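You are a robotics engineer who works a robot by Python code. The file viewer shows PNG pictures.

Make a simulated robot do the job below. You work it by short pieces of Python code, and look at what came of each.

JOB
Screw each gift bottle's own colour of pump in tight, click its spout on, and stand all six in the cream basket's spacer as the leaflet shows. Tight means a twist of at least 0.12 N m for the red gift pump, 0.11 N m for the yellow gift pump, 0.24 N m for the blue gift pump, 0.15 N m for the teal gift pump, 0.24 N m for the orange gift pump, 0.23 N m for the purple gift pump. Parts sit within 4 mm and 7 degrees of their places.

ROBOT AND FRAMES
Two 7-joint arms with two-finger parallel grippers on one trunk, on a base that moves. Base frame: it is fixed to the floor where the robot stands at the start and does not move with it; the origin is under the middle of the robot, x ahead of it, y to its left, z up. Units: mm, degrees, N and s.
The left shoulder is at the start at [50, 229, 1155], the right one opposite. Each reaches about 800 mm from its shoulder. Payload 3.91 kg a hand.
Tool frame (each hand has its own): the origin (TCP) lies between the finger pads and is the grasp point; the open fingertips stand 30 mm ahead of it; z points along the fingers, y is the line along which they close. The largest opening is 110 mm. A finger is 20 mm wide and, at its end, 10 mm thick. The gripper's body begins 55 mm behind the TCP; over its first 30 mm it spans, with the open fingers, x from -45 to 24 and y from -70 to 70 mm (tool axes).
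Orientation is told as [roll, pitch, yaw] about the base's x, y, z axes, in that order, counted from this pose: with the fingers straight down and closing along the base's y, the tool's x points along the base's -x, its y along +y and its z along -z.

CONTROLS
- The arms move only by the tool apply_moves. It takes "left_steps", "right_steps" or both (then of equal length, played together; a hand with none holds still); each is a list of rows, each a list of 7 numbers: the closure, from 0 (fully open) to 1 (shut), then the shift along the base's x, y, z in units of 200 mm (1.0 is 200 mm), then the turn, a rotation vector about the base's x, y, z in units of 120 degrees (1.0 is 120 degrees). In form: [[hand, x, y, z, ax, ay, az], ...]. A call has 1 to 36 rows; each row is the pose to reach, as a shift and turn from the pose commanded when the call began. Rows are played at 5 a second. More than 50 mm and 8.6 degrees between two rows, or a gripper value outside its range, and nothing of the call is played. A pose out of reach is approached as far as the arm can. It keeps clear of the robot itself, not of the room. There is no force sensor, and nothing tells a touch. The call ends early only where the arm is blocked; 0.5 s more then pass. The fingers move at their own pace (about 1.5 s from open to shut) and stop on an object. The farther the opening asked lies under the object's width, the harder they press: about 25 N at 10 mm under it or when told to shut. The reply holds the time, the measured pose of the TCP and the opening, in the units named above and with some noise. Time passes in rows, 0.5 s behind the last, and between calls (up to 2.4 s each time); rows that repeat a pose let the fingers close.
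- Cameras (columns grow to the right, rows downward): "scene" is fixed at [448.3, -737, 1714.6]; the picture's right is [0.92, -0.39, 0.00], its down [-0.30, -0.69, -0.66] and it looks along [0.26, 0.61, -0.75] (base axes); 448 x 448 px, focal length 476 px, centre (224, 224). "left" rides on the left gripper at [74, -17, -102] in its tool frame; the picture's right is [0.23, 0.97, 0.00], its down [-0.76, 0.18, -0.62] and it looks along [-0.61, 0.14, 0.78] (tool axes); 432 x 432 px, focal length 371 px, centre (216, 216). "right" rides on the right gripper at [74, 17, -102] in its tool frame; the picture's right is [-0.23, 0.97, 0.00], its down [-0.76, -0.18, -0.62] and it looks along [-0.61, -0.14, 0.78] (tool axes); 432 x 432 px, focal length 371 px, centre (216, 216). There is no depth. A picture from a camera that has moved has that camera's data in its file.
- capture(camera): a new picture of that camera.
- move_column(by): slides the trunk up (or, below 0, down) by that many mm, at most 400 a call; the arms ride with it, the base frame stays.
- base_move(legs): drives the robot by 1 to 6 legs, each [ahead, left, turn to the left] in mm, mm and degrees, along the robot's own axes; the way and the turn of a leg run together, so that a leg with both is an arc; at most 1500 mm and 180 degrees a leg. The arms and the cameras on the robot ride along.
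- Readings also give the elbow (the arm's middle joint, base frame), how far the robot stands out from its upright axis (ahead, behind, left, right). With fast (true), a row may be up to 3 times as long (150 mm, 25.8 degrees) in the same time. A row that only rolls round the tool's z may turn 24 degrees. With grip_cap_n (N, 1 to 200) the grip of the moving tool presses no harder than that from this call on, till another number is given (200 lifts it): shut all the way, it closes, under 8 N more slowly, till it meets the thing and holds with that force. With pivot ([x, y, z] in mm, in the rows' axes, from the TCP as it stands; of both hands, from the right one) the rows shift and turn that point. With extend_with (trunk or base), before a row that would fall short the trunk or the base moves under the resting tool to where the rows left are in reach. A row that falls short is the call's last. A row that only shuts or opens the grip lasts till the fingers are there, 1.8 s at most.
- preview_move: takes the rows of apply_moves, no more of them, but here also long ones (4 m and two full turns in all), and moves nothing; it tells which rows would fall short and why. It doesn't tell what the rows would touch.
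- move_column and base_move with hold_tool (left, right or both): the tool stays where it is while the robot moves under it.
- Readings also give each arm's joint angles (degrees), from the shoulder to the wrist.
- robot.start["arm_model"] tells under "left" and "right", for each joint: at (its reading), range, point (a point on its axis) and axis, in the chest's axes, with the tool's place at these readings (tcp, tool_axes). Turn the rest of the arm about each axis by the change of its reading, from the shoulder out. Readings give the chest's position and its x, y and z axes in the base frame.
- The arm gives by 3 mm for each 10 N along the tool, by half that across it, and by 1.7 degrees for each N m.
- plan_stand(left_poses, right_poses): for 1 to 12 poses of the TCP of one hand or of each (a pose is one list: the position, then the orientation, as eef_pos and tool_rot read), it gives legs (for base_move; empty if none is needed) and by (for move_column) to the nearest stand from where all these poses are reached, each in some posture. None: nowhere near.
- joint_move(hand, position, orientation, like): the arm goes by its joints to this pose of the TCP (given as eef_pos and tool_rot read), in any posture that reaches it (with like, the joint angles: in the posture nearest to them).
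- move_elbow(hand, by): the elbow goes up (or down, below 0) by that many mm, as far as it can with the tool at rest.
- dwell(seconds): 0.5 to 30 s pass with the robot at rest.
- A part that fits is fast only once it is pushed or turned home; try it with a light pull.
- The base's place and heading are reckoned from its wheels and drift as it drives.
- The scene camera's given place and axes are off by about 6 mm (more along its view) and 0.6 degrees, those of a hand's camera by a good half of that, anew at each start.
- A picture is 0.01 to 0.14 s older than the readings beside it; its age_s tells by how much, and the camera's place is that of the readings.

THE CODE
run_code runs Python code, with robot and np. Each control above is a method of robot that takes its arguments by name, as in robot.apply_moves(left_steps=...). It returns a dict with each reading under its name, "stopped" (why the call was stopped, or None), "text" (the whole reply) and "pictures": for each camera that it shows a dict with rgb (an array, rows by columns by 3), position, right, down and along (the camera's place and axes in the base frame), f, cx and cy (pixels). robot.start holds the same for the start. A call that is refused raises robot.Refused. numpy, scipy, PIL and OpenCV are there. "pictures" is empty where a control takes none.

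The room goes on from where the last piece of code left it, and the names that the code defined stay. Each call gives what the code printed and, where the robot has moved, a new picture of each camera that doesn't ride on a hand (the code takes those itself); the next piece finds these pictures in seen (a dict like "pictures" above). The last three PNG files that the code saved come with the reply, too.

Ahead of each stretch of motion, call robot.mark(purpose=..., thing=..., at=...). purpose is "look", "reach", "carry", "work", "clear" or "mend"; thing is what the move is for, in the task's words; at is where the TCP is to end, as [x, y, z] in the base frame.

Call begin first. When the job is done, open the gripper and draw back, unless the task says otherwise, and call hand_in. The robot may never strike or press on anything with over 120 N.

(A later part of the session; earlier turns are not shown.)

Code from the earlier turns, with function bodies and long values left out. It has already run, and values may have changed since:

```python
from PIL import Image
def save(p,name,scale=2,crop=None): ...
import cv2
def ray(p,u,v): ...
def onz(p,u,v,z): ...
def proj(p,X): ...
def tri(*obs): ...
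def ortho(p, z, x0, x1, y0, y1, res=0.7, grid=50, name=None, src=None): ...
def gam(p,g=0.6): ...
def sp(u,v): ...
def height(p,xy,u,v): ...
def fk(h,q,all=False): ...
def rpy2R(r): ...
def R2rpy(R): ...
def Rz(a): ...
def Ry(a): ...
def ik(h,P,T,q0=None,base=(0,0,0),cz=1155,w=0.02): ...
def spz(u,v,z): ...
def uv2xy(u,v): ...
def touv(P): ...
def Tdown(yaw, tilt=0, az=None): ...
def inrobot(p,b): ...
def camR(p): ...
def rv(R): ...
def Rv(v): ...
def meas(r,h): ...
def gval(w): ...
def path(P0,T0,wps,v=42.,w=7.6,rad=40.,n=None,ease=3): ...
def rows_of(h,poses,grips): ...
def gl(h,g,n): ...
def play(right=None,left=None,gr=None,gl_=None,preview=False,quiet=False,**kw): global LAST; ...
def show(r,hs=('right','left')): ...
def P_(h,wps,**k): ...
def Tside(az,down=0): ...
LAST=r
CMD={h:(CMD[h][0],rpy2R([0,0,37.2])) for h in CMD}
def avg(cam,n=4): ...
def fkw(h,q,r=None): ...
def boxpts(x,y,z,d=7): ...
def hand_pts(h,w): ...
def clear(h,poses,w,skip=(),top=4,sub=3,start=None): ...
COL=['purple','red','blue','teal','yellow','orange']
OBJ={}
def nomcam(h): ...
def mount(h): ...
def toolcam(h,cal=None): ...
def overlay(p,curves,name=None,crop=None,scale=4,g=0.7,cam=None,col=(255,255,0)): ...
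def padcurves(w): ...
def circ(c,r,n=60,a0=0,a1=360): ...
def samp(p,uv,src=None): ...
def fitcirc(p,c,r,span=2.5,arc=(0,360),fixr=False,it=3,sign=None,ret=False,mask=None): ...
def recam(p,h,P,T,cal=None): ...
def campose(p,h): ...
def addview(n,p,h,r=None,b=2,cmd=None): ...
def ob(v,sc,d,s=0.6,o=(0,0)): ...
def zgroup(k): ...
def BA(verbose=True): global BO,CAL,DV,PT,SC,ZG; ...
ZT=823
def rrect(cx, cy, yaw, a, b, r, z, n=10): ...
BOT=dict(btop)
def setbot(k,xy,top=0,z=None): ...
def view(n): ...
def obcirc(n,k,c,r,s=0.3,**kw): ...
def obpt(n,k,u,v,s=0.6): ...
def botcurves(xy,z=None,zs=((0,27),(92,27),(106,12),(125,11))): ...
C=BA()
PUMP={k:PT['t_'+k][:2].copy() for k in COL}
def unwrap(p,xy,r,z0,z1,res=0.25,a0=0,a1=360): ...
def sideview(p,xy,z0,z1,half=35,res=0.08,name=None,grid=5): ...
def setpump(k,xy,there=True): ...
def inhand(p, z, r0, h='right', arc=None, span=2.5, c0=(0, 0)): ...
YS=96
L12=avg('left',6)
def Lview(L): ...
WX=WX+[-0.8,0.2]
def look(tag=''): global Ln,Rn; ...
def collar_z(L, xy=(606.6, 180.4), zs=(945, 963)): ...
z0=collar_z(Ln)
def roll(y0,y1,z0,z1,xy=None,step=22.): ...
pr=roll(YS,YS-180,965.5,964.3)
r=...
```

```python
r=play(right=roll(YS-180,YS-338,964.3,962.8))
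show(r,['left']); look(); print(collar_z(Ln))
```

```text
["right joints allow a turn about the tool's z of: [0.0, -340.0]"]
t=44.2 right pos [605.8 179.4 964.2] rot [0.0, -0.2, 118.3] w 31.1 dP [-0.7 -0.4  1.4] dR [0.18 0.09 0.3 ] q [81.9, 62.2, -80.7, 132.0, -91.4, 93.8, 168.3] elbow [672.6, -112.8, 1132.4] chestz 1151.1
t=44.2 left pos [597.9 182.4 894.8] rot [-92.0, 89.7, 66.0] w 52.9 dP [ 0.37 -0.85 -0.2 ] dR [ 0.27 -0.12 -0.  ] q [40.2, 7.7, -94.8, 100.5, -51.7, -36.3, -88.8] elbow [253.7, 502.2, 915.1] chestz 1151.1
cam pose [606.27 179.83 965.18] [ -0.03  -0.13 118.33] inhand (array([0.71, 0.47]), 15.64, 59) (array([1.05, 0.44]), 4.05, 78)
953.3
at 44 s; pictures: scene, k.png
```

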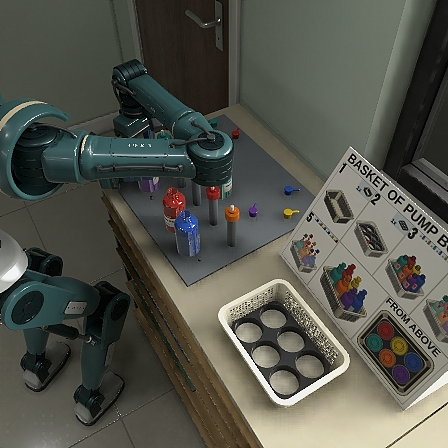

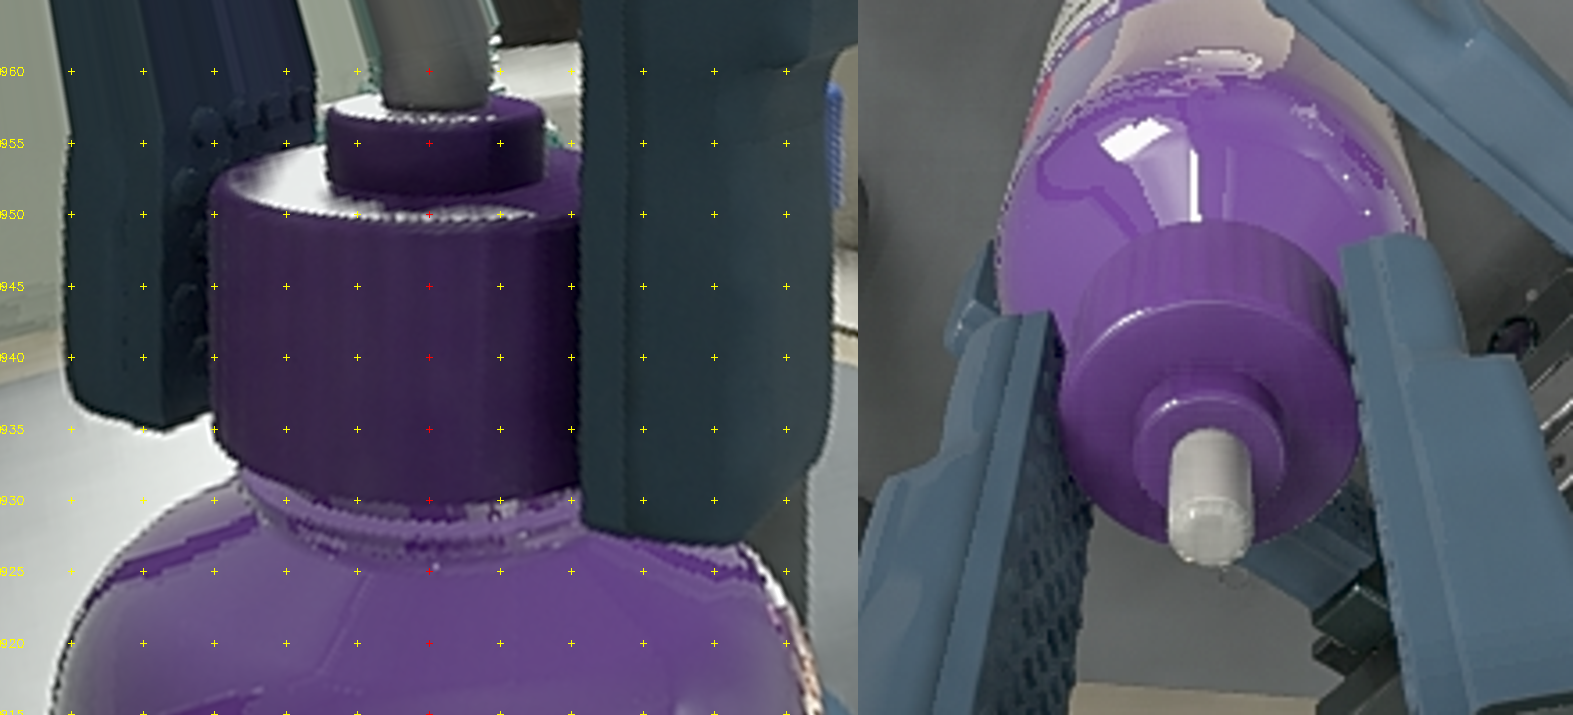

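```python
def relrot(A,B,h='left',box=None,depth=450):
    """yaw change (deg, about world z) of a hand camera between two pictures, from far features"""
    g=lambda p: cv2.cvtColor(np.clip(p['f32']/p['f32'].mean()*90,0,255).astype(np.uint8),cv2.COLOR_RGB2GRAY)
    a,b=g(A),g(B); m=np.zeros_like(a)
    for (x0,y0,x1,y1) in box or [(385,0,432,130),(105,20,170,75),(300,80,400,180)]: m[y0:y1,x0:x1]=255
    pts=cv2.goodFeaturesToTrack(a,80,0.02,4,mask=m); q,st,er=cv2.calcOpticalFlowPyrLK(a,b,pts,None,winSize=(15,15),maxLevel=1)
    pts=pts[st[:,0]>0,0]; q=q[st[:,0]>0,0]; az=lambda uv: np.array([np.degrees(np.arctan2(*ray(A,u,v)[1][1::-1])) for u,v in uv])
    d=az(pts)-az(q); return round(float(np.median(d)),3),round(float(np.median(np.abs(d-np.median(d)))),3),len(d)
La=Ln; print('left yaw vs unloaded',relrot(L12,La))
YB=-20; z=963.8
pr=[(np.array([*WX,z]),Tdown(YS-338))]*2+roll(YS-338,YB,z,z,step=23.5)
r=play(right=pr,gr=gval(41)); Lfree=avg('left',4); print('left yaw free vs start',relrot(L12,Lfree),'loaded vs free',relrot(Lfree,La),collar_z(Lfree))
r=play(right=[CMD['right']],gr=1.0,grip_cap_n=15); Rg=avg('right',2); print(R2rpy(campose(Rg,'right')[1]))
r=play(right=roll(YB,YB-120,z-0.5,z-2.2,step=20)); look(); print(collar_z(Ln),relrot(Lfree,Ln))
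```

```text
left yaw vs unloaded (-0.0, 0.024, 80)
["right joints allow a turn about the tool's z of: [220.0, -120.0]"]
t=47.2 right pos [607.1 179.8 963.5] rot [-0.1, -0.1, -19.9] w 40.9 dP [ 0.6  0.  -0.3] dR [-0.13 -0.06  0.1 ] q [82.6, 62.0, -82.3, 131.9, -91.8, 93.2, -53.4] elbow [675.5, -112.8, 1138.9] chestz 1155.7
left yaw free vs start (0.004, 0.027, 79) loaded vs free (0.002, 0.018, 79) 953.3
["right joints allow a turn about the tool's z of: [220.0, -120.0]"]
t=47.9 right pos [607.1 179.4 963.6] rot [-0.1, -0.1, -19.8] w 31.3 dP [ 0.6 -0.4 -0.2] dR [-0.13 -0.06  0.2 ] q [82.6, 62.0, -82.3, 131.9, -91.8, 93.3, -53.5] elbow [675.5, -112.8, 1138.9] chestz 1155.7
[ -0.13   0.   -19.87]
["right joints allow a turn about the tool's z of: [100.0, -230.0]"]
t=49.7 right pos [606.3 180.6 962.9] rot [-0.2, -0.4, -140.2] w 31.5 dP [-0.2  0.8  1.3] dR [-0.1   0.44 -0.2 ] q [81.7, 62.0, -81.6, 131.4, -91.8, 93.4, 66.4] elbow [675.0, -113.4, 1136.9] chestz 1155.8
cam pose [606.54 180.67 963.19] [  -0.1    -0.28 -140.2 ] inhand (array([-0.46,  0.2 ]), 15.77, 68) (array([-0.56,  0.28]), 3.97, 78)
950.3 (0.06, 0.017, 79)
at 50 s; pictures: scene, k.png
```

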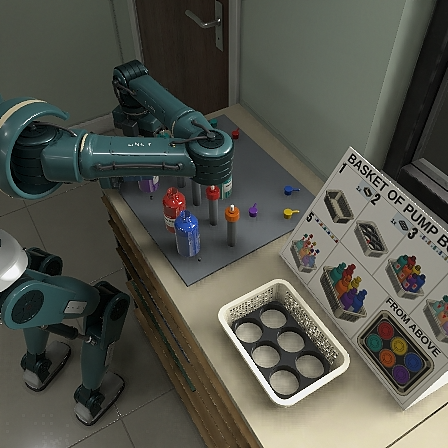

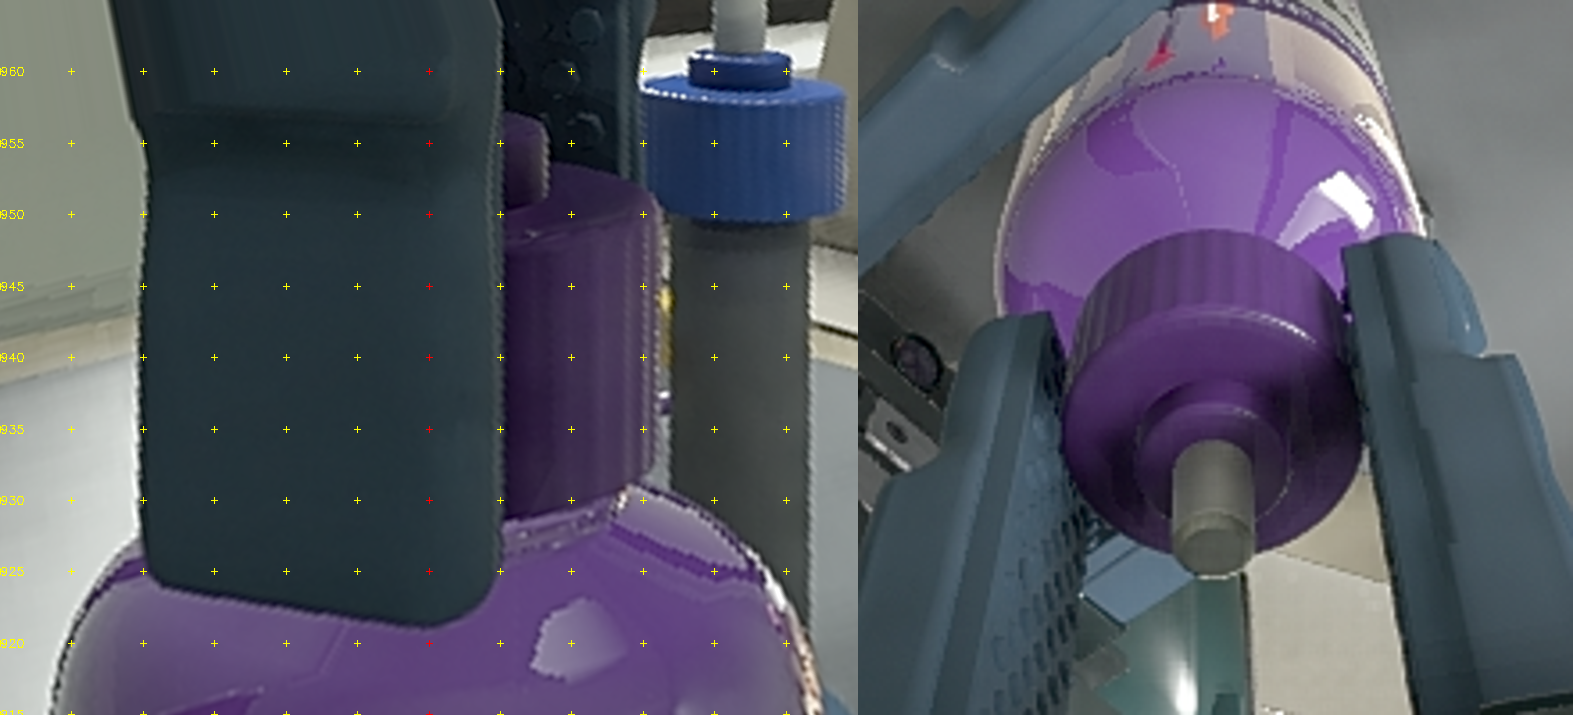

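```python
r=play(right=roll(-140,-242,961.6,961.0,step=14)); show(r,['left']); look(); print(collar_z(Ln),relrot(Lfree,Ln))
```

```text
["right joints allow a turn about the tool's z of: [0.0, -340.0]"]
t=51.8 right pos [606.6 179.4 961.1] rot [0.3, 0.0, 118.6] w 31.1 dP [ 0.1 -0.4  0.1] dR [-0.14  0.26  0.6 ] q [81.9, 62.1, -81.5, 131.7, -91.7, 93.6, 167.9] elbow [674.7, -111.9, 1135.5] chestz 1153.0
t=51.8 left pos [596.2 184.7 894.3] rot [133.5, 89.8, -69.3] w 52.9 dP [-1.33  1.45 -0.7 ] dR [-0.19 -0.07 -0.8 ] q [40.2, 8.0, -94.6, 100.5, -52.2, -35.3, -88.0] elbow [252.1, 503.6, 917.0] chestz 1153.0
cam pose [606.14 179.79 962.34] [  0.23  -0.01 118.42] inhand (array([-1.77,  0.28]), 15.84, 64) (array([-1.57,  0.27]), 4.14, 83)
951.25 (-0.451, 0.06, 80)
at 52 s; pictures: scene, k.png
```

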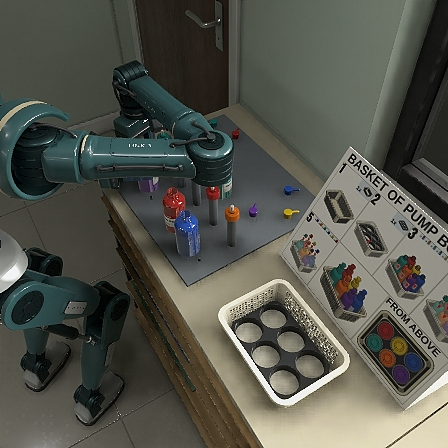

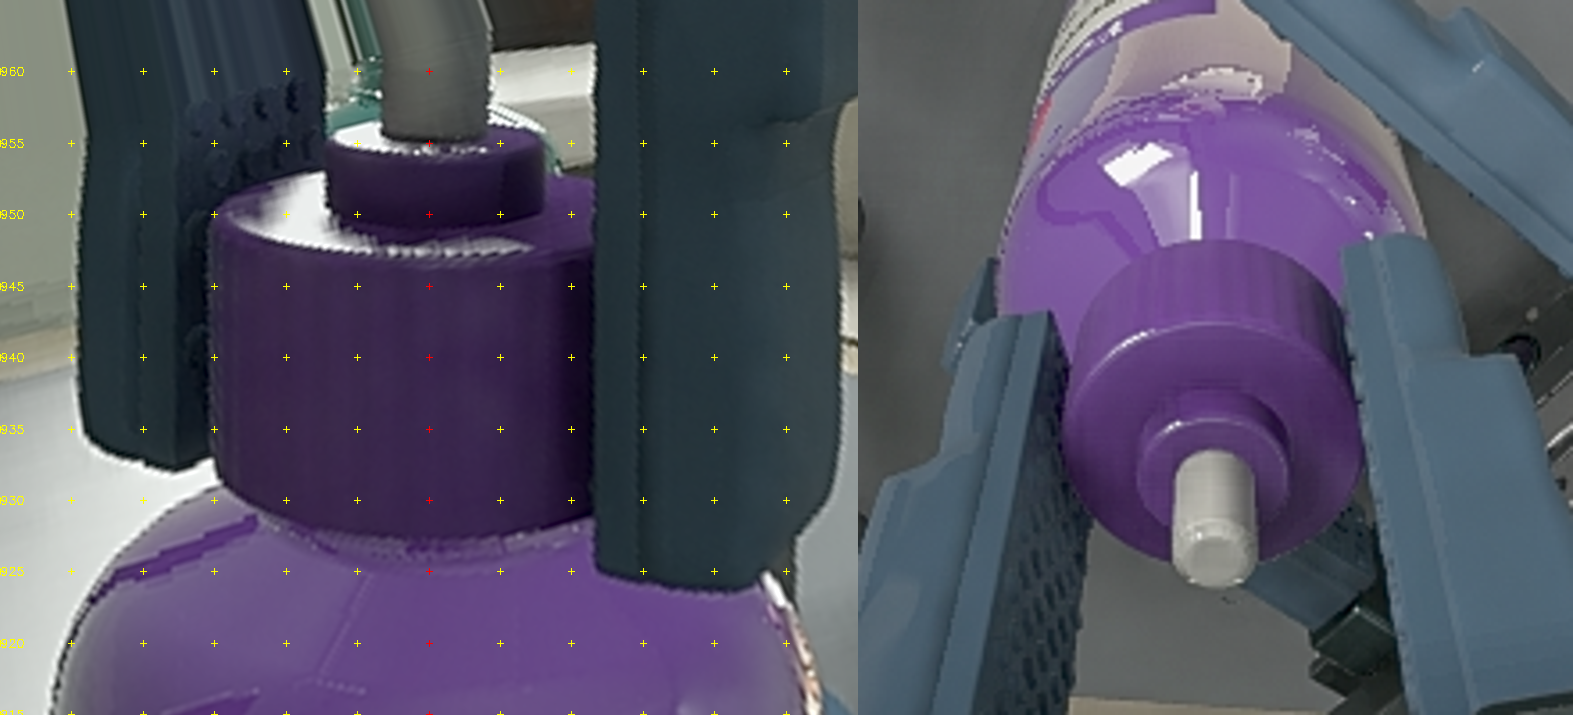

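```python
La=Ln; Ra=Rn
z=962.3
r=play(right=[(np.array([*WX,z]),Tdown(-242))]*2+roll(-242,-165,z,z,step=23.5),gr=gval(41)); Lfree2=avg('left',4)
print('free vs free',relrot(Lfree,Lfree2),'loaded',relrot(Lfree2,La),collar_z(Lfree2))
r=play(right=[CMD['right']],gr=1.0,grip_cap_n=25); Rg=avg('right',3); print(R2rpy(campose(Rg,'right')[1]))
r=play(right=roll(-165,-205,z-0.3,z-0.8,step=9)); show(r,['left']); look(); print(collar_z(Ln),relrot(Lfree2,Ln))
Image.fromarray(np.hstack([gam(Rg)['rgb'][:300],gam(Rn)['rgb'][:300]])).resize((1728,600),Image.BICUBIC).save('a.png')
```

```text
["right joints allow a turn about the tool's z of: [80.0, -260.0]"]
t=53.6 right pos [606.8 179.6 961.6] rot [0.0, -0.1, -165.0] w 41.1 dP [ 0.3 -0.2 -0.7] dR [-0.03  0.1  -0.  ] q [81.6, 62.1, -81.4, 131.7, -92.0, 93.4, 91.3] elbow [671.9, -114.0, 1133.7] chestz 1154.9
free vs free (-0.022, 0.01, 80) loaded (-0.421, 0.059, 80) 951.25
["right joints allow a turn about the tool's z of: [80.0, -260.0]"]
t=54.1 right pos [606.8 179.6 961.6] rot [0.0, -0.1, -164.9] w 31.1 dP [ 0.3 -0.2 -0.7] dR [-0.03  0.1   0.1 ] q [81.6, 62.1, -81.4, 131.7, -92.0, 93.4, 91.2] elbow [671.9, -114.0, 1133.7] chestz 1154.9
[  -0.06   -0.07 -164.94]
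["right joints allow a turn about the tool's z of: [40.0, -300.0]"]
t=55.7 right pos [606.6 179.4 961.6] rot [0.1, 0.0, 155.7] w 31.0 dP [ 0.1 -0.4  0.1] dR [-0.09  0.04  0.7 ] q [80.3, 62.0, -79.9, 131.8, -92.3, 94.3, 130.8] elbow [674.1, -112.1, 1131.6] chestz 1154.9
t=55.7 left pos [597.6 183.1 894.6] rot [-122.2, 89.9, 35.0] w 52.9 dP [ 0.07 -0.15 -0.4 ] dR [ 0.06 -0.08 -0.8 ] q [40.2, 8.0, -94.7, 100.3, -52.4, -35.1, -87.9] elbow [250.0, 502.9, 916.2] chestz 1154.9
cam pose [605.81 179.86 961.85] [  0.19   0.07 155.71] inhand (array([-1.96, -0.31]), 15.55, 65) (array([-1.29,  0.26]), 4.2, 79)
951.15 (-0.503, 0.062, 80)
at 56 s; pictures: scene, k.png, a.png
```

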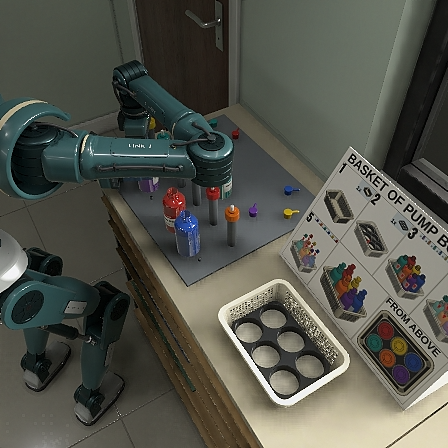

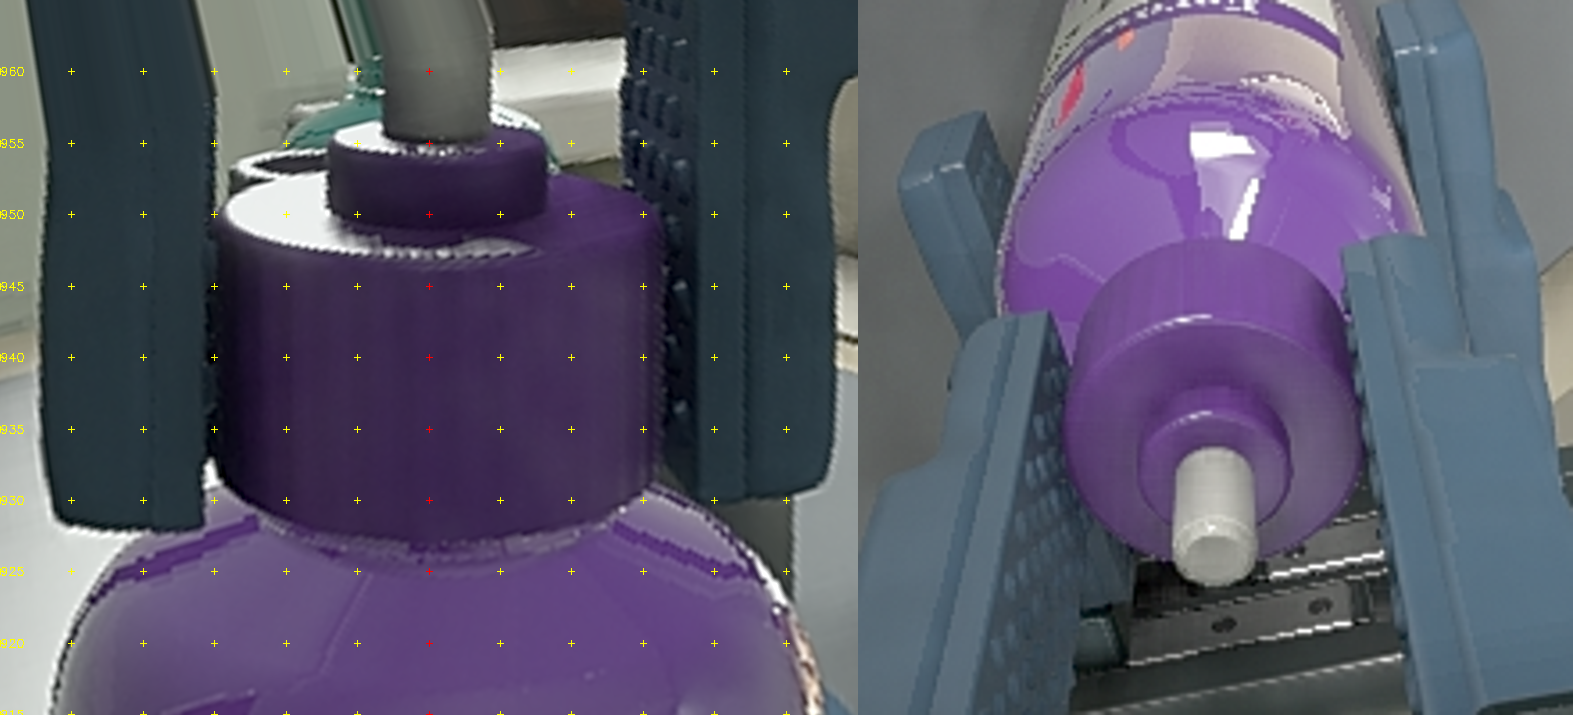

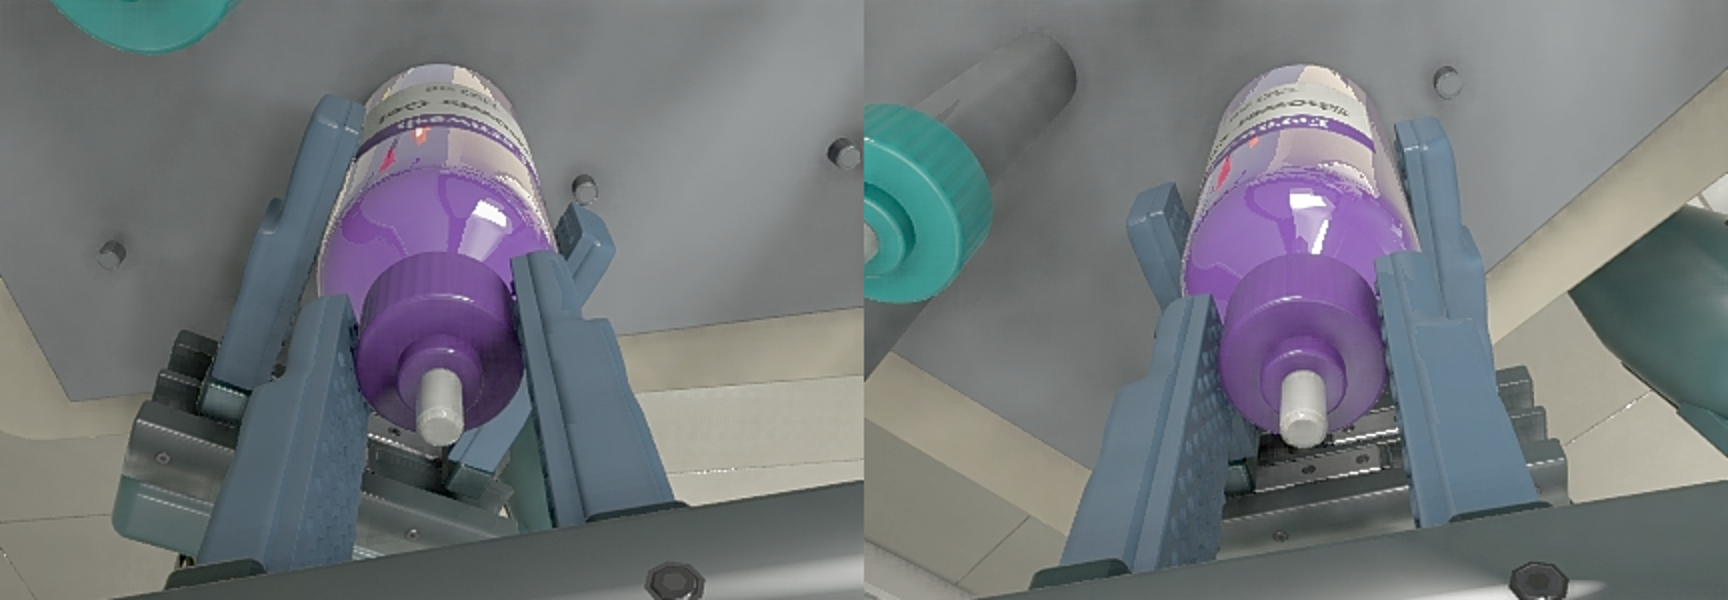

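```python
BXY=np.array([605.9,180.0])
Rgv=recam(Rg,'right',np.array([606.3,179.7,961.8]),Tdown(-165)); Rnv=recam(Rn,'right',np.array([606.3,179.7,961.8]),Tdown(155.7))
ims=[unwrap(p,BXY,26.7,823,900,a0=-120,a1=120) for p in(view('R10'),Rgv,Rnv)]
im=np.vstack(ims); Image.fromarray(im).resize((im.shape[1]*3//2,im.shape[0]*3//2),Image.BICUBIC).save('a.png')
ims=[np.hstack([unwrap(p,BOT[k],26.7,823,890,res=0.4) for p in ps]) for k,ps in(('red',(view('L3'),C['L0'])),('red',(C['R1'],SC)),('orange',(C['L1'],view('R2'))),('orange',(SC,C['L0'])),('teal',(SC,view('R3'))),('yellow',(SC,view('R10'))),('blue',(SC,C['R1'])))]
Image.fromarray(np.vstack(ims)).save('b.png')
```

```text
at 56 s; pictures: a.png, b.png
```

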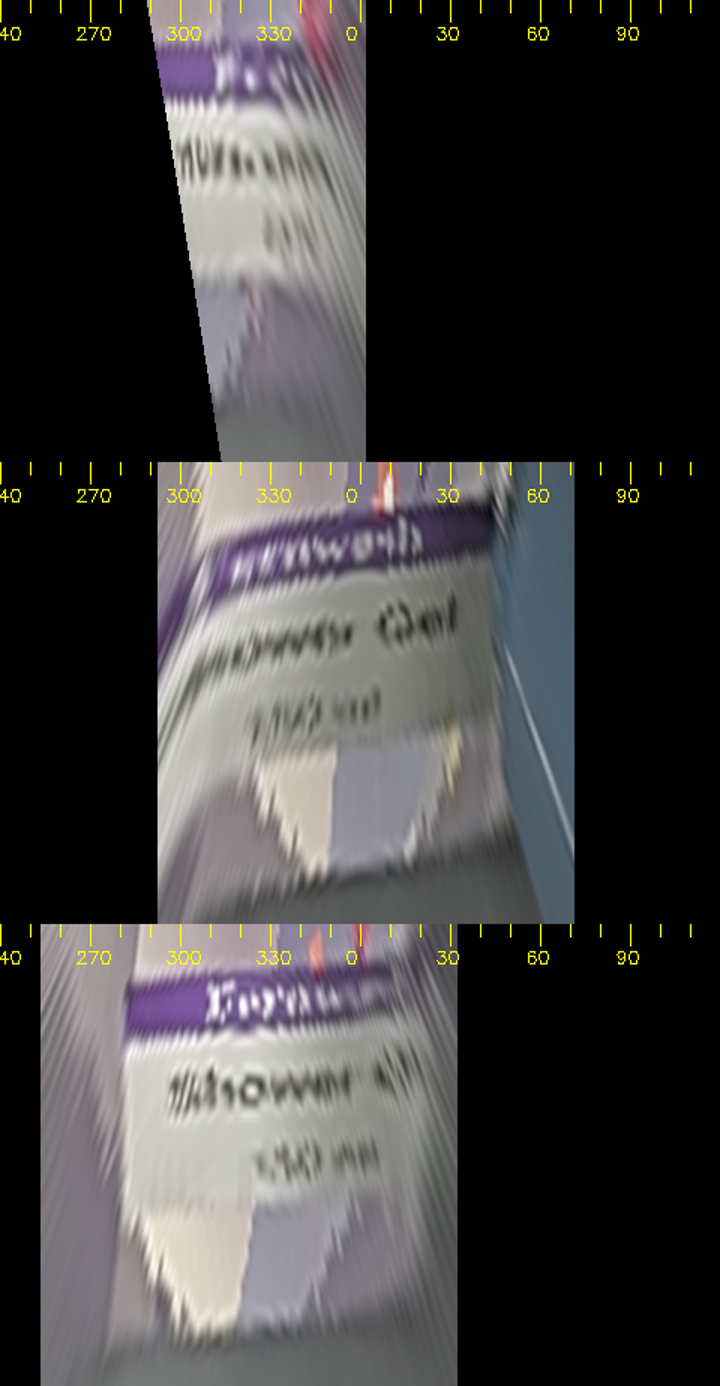

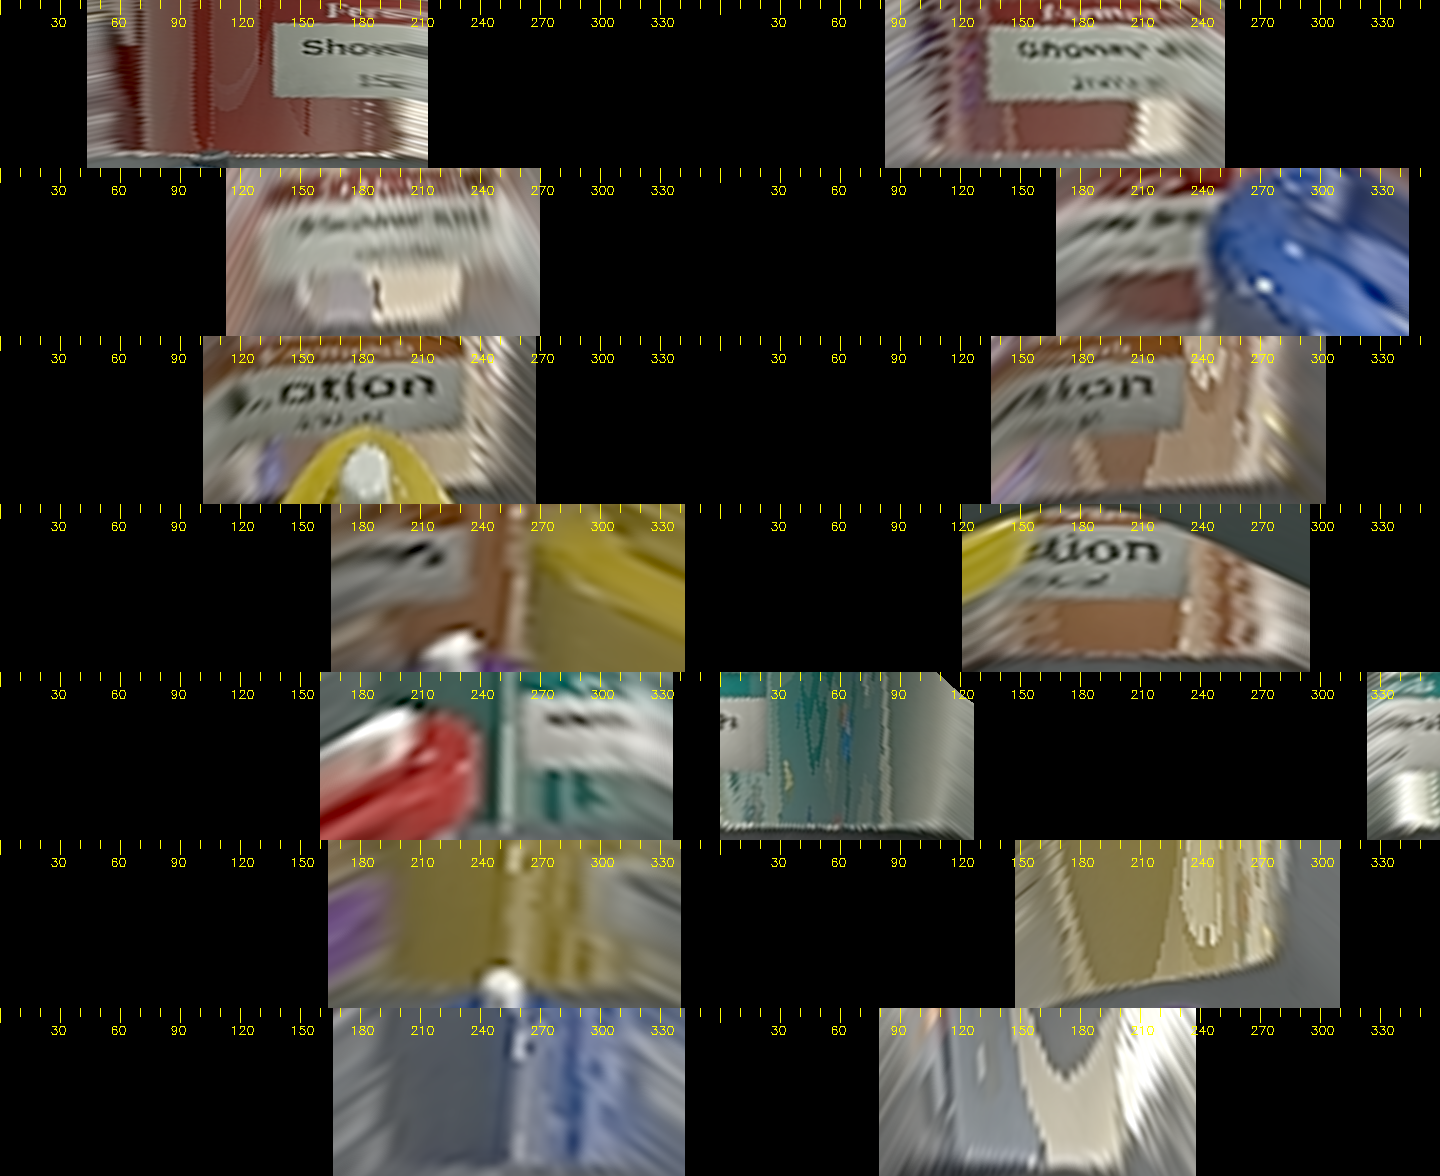

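```python
setpump('purple',PUMP['purple'],False); BOT['purple']=BXY.copy()
def setbot(k,xy,top=0,z=None):
    z=ZT if z is None else z
    OBJ['b_'+k]=[(*xy,27,z,z+96),(*xy,20,z+96,z+105),(*xy,13.5,z+105,z+125)]+([(*xy,15.7,z+110,z+128),(*xy,5,z+128,z+146)] if top else [])+([(*xy,11,z+132,z+156)] if top>1 else [])
setbot('purple',BXY,1)
SP={k:PT['s_'+k][:2].copy() for k in COL}
for k in COL: OBJ['s_'+k]=[(*SP[k],11,ZT,843)]
LAB={'purple':-16,'red':198,'orange':171,'teal':322.5,'yellow':0,'blue':35}
ys=-155; P0,T0=CMD['right']
pr=[(P0,T0)]+path(P0,T0,[((*WX,1010),T0),((790,0,1005),Tdown(ys-8)),((*SP['purple'],960),Tdown(ys)),((*SP['purple'],892),Tdown(ys))],rad=36)
clear('right',pr[3:]+[(np.r_[SP['purple'],857],Tdown(ys))],42,skip=('s_purple',),top=6); play(right=pr,preview=True); print(len(pr))
```

```text
right clear: [('table', (4.0, 'finger', 10)), ('b_teal', (15.0, 'body', 10)), ('p_red', (18.4, 'body', 10)), ('p_blue', (20.5, 'finger', 2)), ('b_purple', (35.3, 'finger', 0)), ('p_orange', (38.3, 'body', 10))]
every row is in reach
13
at 56 s; pictures: scene
```

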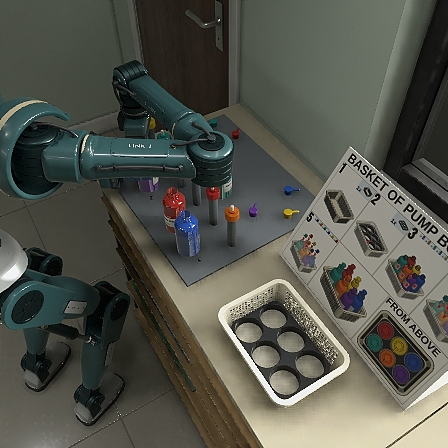

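```python
robot.mark(purpose='reach',thing='purple spout',at=[*SP['purple'],857])
r=play(right=[pr[0]]+pr,gr=gval(42))
def shot(n,h='right',k=5):
    p=avg(h,k); addview(n,p,h,LAST,cmd=CMD[h]); return view(n)
p=shot('R14'); Lf=avg('left',5)
c,rr=obcirc('R14','s_purple',PT['s_purple'],10.6,span=2.5)
ortho(p,843,c[0]-35,c[0]+35,c[1]-35,c[1]+35,0.08,5,name='a.png'); save(gam(p),'r.png',2)
sideview(Lview(Lf),BXY,915,965,30,0.07,'l.png');
```

```text
["right joints allow a turn about the tool's z of: [150.0, -190.0]"]
t=59.1 right pos [817.8 -23.2 891.6] rot [-0.1, -0.1, -155.0] w 41.9 dP [ 1.95  0.93 -0.4 ] dR [ 0.05  0.13 -0.  ] q [68.8, 86.3, -80.6, 95.4, -92.4, 78.4, 21.4] elbow [599.7, -222.5, 1140.3] chestz 1154.5
R14 s_purple [813.74 -25.82 842.88] 10.66 76
at 59 s; pictures: scene, a.png, r.png, l.png
```

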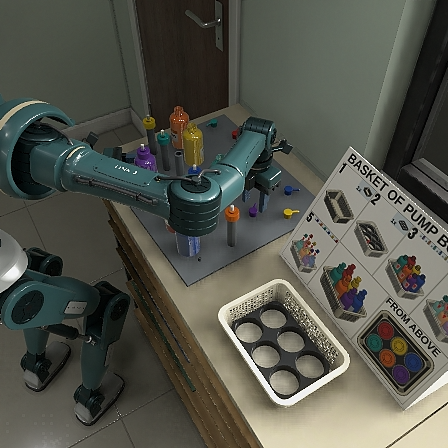

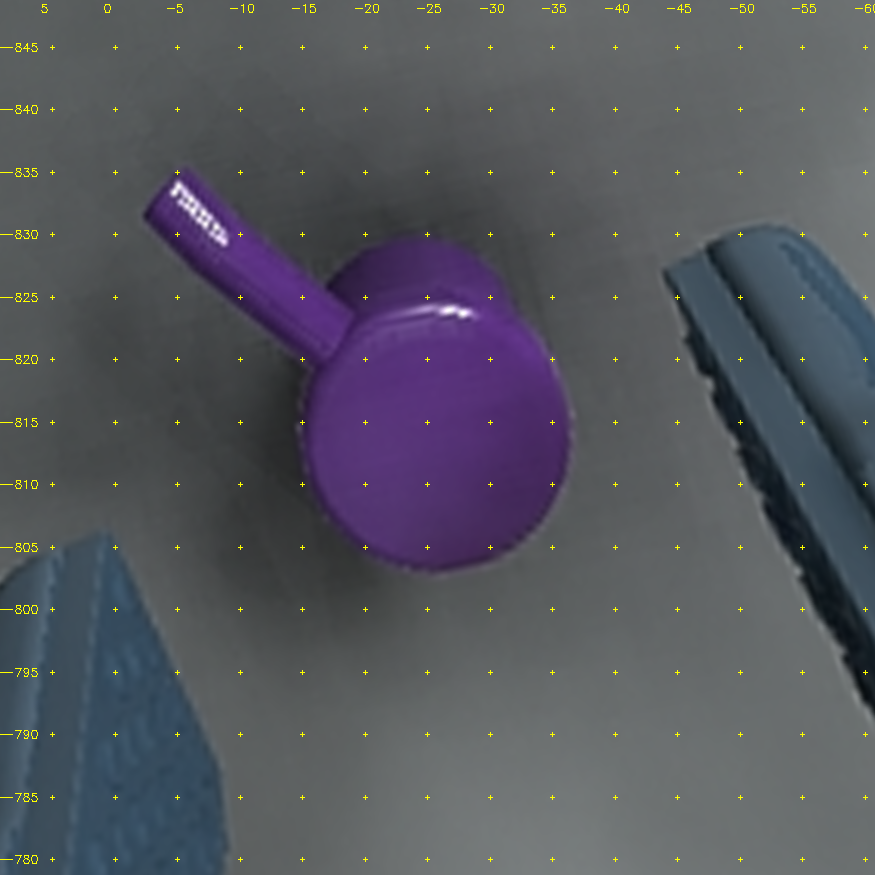

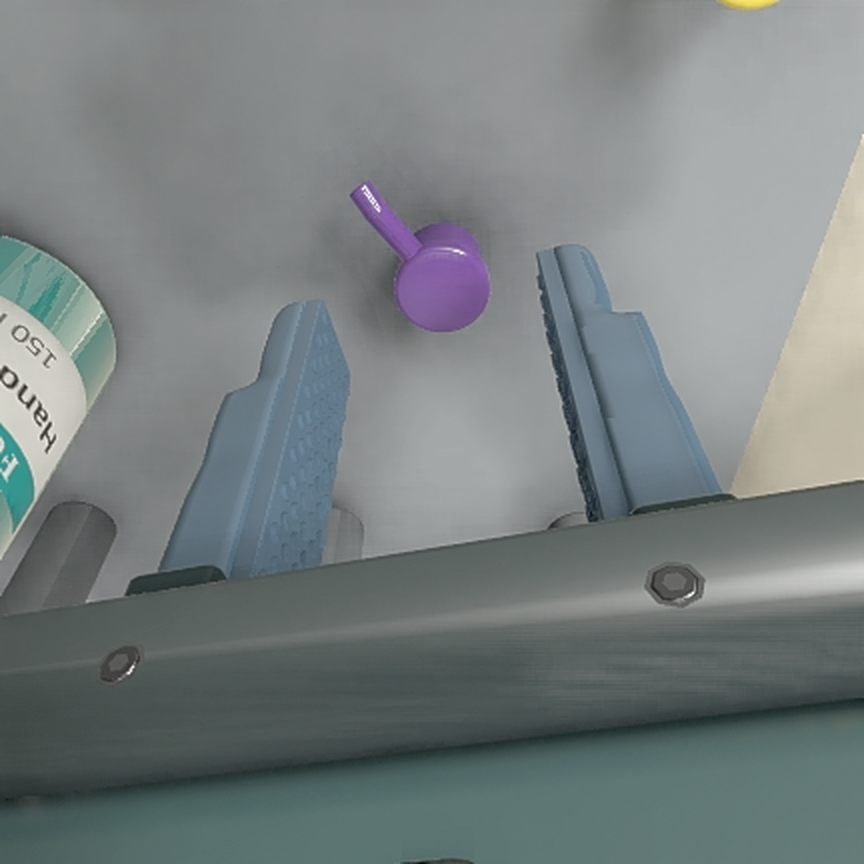

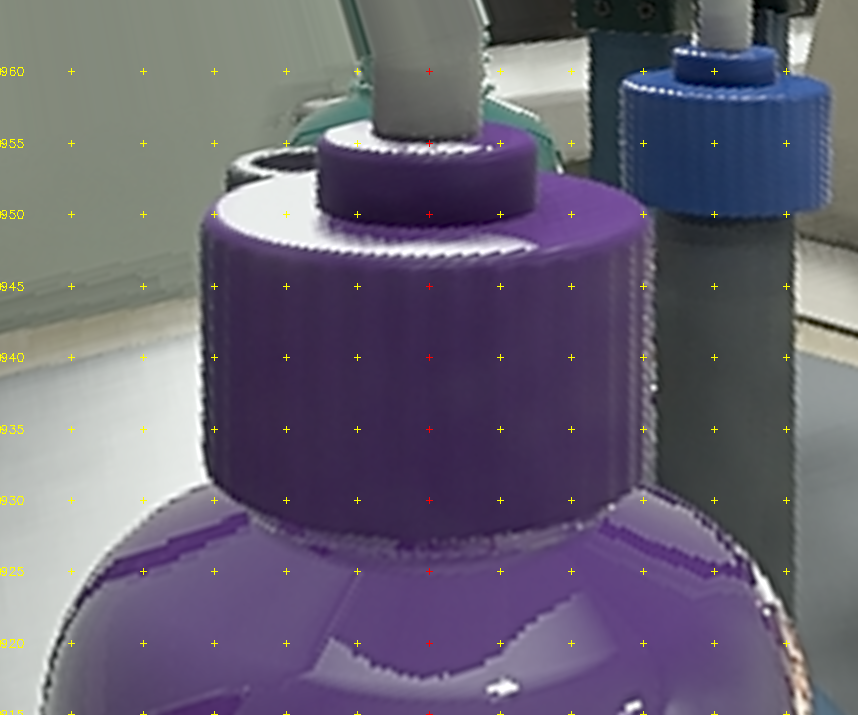

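```python
C=BA(False); p=view('R14'); zs=ZG['s']
c,rr,m=fitcirc(p,PT['s_purple'],10.6); print(c,rr,PT['s_purple'],p['P'])
Pg=CMD['right'][0]+(c-p['P']); Pg[2]=856.5
r=play(right=P_('right',[(Pg,Tdown(ys))],v=14))
p=shot('R15'); tcR=toolcam('right'); print('before close',inhand(p,856.5-zs,10.6))
robot.mark(purpose='carry',thing='purple spout',at=[*BXY,1000])
r=play(right=[CMD['right']],gr=1.0,grip_cap_n=25); assert 16<r['right_grip_width']<23
p=shot('R16'); print('closed',inhand(p,856.5-zs,10.6))
yp=ys+(LAB['purple']-49)
P0,T0=CMD['right']
pr=path(P0,T0,[((P0[0],P0[1],975),T0),((780,5,1018),Tdown(ys-10)),((*WX,1022),Tdown(yp))],rad=40)+[]
pr=path(P0,T0,[((P0[0],P0[1],985),T0),((770,15,1025),Tdown(ys-14)),((WX[0]+15,WX[1]-15,1030),Tdown(yp+3)),((*WX,1014),Tdown(yp))],rad=30)
clear('right',pr[1:],20,skip=('s_purple',))
r=play(right=pr)
p=shot('R17'); print(inhand(p,856.5-zs,10.6)); 
overlay(p,[circ([*BXY,950.5],15.5),circ([*BXY,968],4),circ([*BXY,955],7.7)],'r.png',(110,50,330,270),4.5,0.7)
```

```text
cal {'right': array([ 0.39, -0.1 , -0.19,  0.15,  0.1 ,  0.21]), 'left': array([ 6.5 , -0.46, -2.71,  0.16, -0.02, -0.2 ])} +- [0.34 0.35 0.43 0.1  0.09 0.11]
z {'h': (847.7, 0.8), 'm': (823.1, 1.5), 'pin': (833.6, 0.7), 's': (843.2, 0.7), 't': (956.3, 0.6)}
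[813.95 -25.74 843.25] 10.626030629963509 [814.25 -25.43 843.25] [816.86 -23.63 891.91]
["right joints allow a turn about the tool's z of: [150.0, -190.0]"]
t=60.4 right pos [813.4 -24.1 857. ] rot [-0.1, 0.1, -155.1] w 41.4 dP [0.46 2.14 0.5 ] dR [ 0.13 -0.05 -0.1 ] q [65.1, 85.4, -82.6, 94.6, -93.4, 72.7, 21.8] elbow [602.1, -219.6, 1136.5] chestz 1154.6
before close (array([1.43, 1.12]), 10.66, 76)
["right joints allow a turn about the tool's z of: [150.0, -190.0]"]
t=61.1 right pos [812.9 -24.5 857. ] rot [0.0, 0.2, -155.1] w 18.8 dP [-0.04  1.74  0.5 ] dR [ 0.08 -0.18 -0.1 ] q [65.0, 85.6, -82.6, 94.8, -93.5, 72.5, 21.9] elbow [601.0, -219.4, 1139.2] chestz 1154.5
closed (array([2.1 , 0.56]), 10.51, 71)
right clear: [('b_purple', (15.7, 'finger', 12)), ('p_red', (31.5, 'body', 0)), ('b_teal', (34.4, 'body', 0)), ('p_blue', (40.1, 'finger', 7))]
["right joints allow a turn about the tool's z of: [20.0, -320.0]"]
t=64.3 right pos [ 606.   178.8 1014. ] rot [0.0, 0.2, 140.0] w 18.8 dP [-0.5 -1.   0. ] dR [-0.13 -0.15 -0.  ] q [87.5, 61.0, -76.1, 131.0, -83.2, 99.9, 147.6] elbow [677.8, -107.9, 1150.2] chestz 1155.0
(array([ 0.68, -1.46]), 11.25, 63)
at 64 s; pictures: scene, r.png
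```

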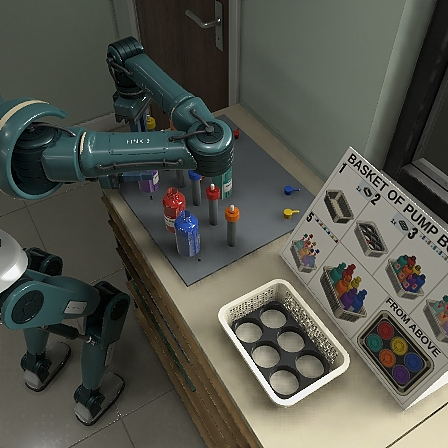

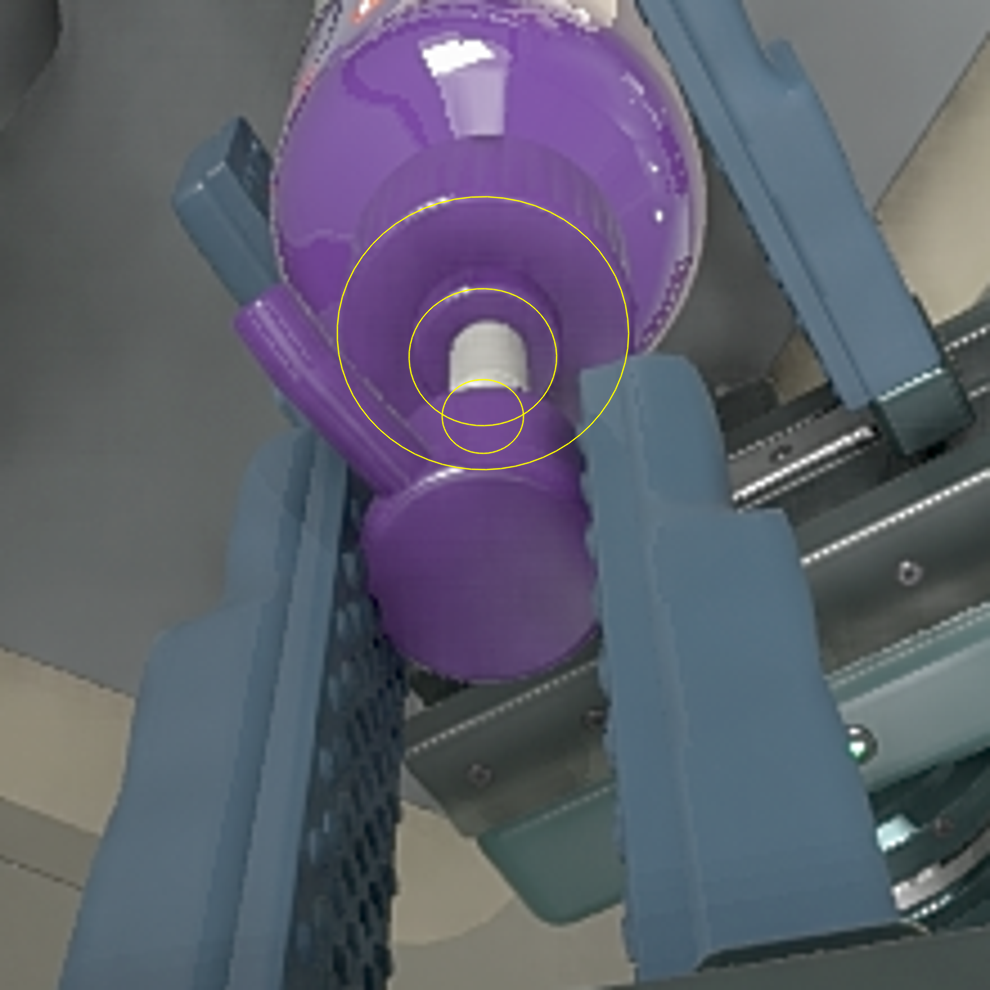

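```python
def toolortho(p,z,half=32,res=0.1,h='right',g=0.65):
    # up = tool +x, right = tool +y
    q=gam(p,g); t=toolcam(h); F=np.diag([1.,-1,-1])
    for k in('position','right','down','along'): q[k]=F@t[k]
    return ortho(q,-z,-half+8,half+8,-half,half,res,5)
Image.fromarray(np.hstack([toolortho(view(n),13.3,28,0.1) for n in('R15','R16','R17')])).save('a.png')
p=view('R17'); print(p['P'],R2rpy(p['T']))
Image.fromarray(np.hstack([toolortho(p,1014-955,22,0.07),toolortho(p,1014-950.5,22,0.07)])).save('b.png')
print(inhand(p,13.3,10.6,c0=(2,.5),span=1,arc=(90,270)))
```

```text
[ 605.92  179.41 1014.46] [  0.07   0.19 139.96]
(array([ 0.7 , -0.04]), 9.47, 71)
at 64 s; pictures: a.png, b.png
```

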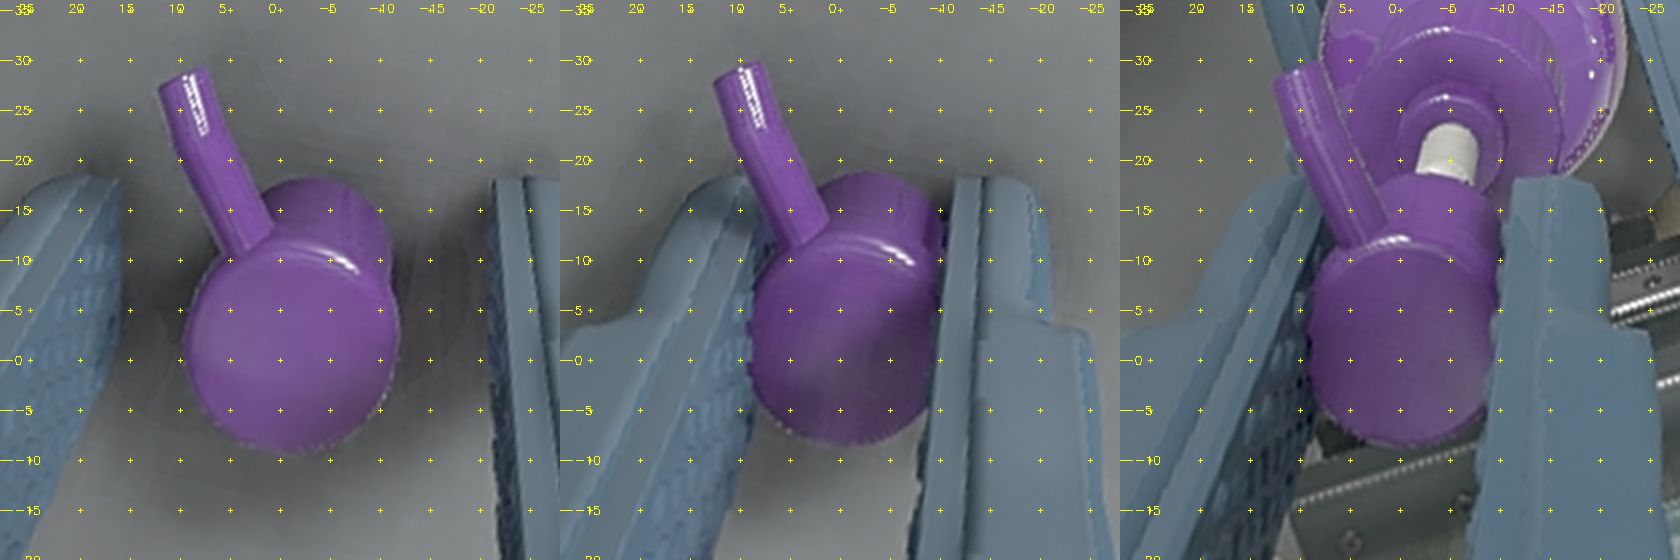

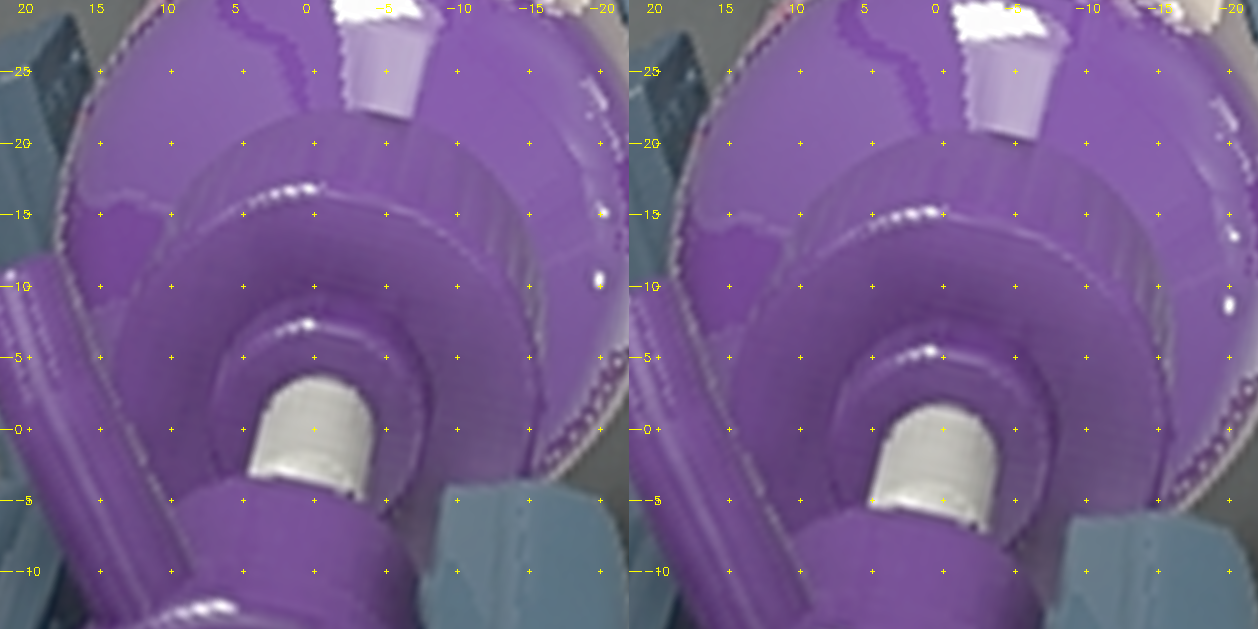

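```python
P0,T0=CMD['right']; Pn=P0+T0@np.array([-2.2,0,0]); Pn[2]=1003.5
r=play(right=P_('right',[(Pn,T0)],v=8))
p=shot('R18')
Image.fromarray(np.hstack([toolortho(p,1003.5-955,22,0.07),toolortho(p,13.3,22,0.07)])).save('b.png')
```

```text
["right joints allow a turn about the tool's z of: [20.0, -320.0]"]
t=65.2 right pos [ 604.7  182.2 1004.1] rot [0.0, 0.1, 140.1] w 18.8 dP [-0.11  0.99  0.6 ] dR [-0.06 -0.08  0.1 ] q [86.1, 60.7, -77.0, 131.3, -85.1, 98.7, 147.8] elbow [673.3, -105.5, 1148.6] chestz 1155.0
at 65 s; pictures: scene, b.png
```

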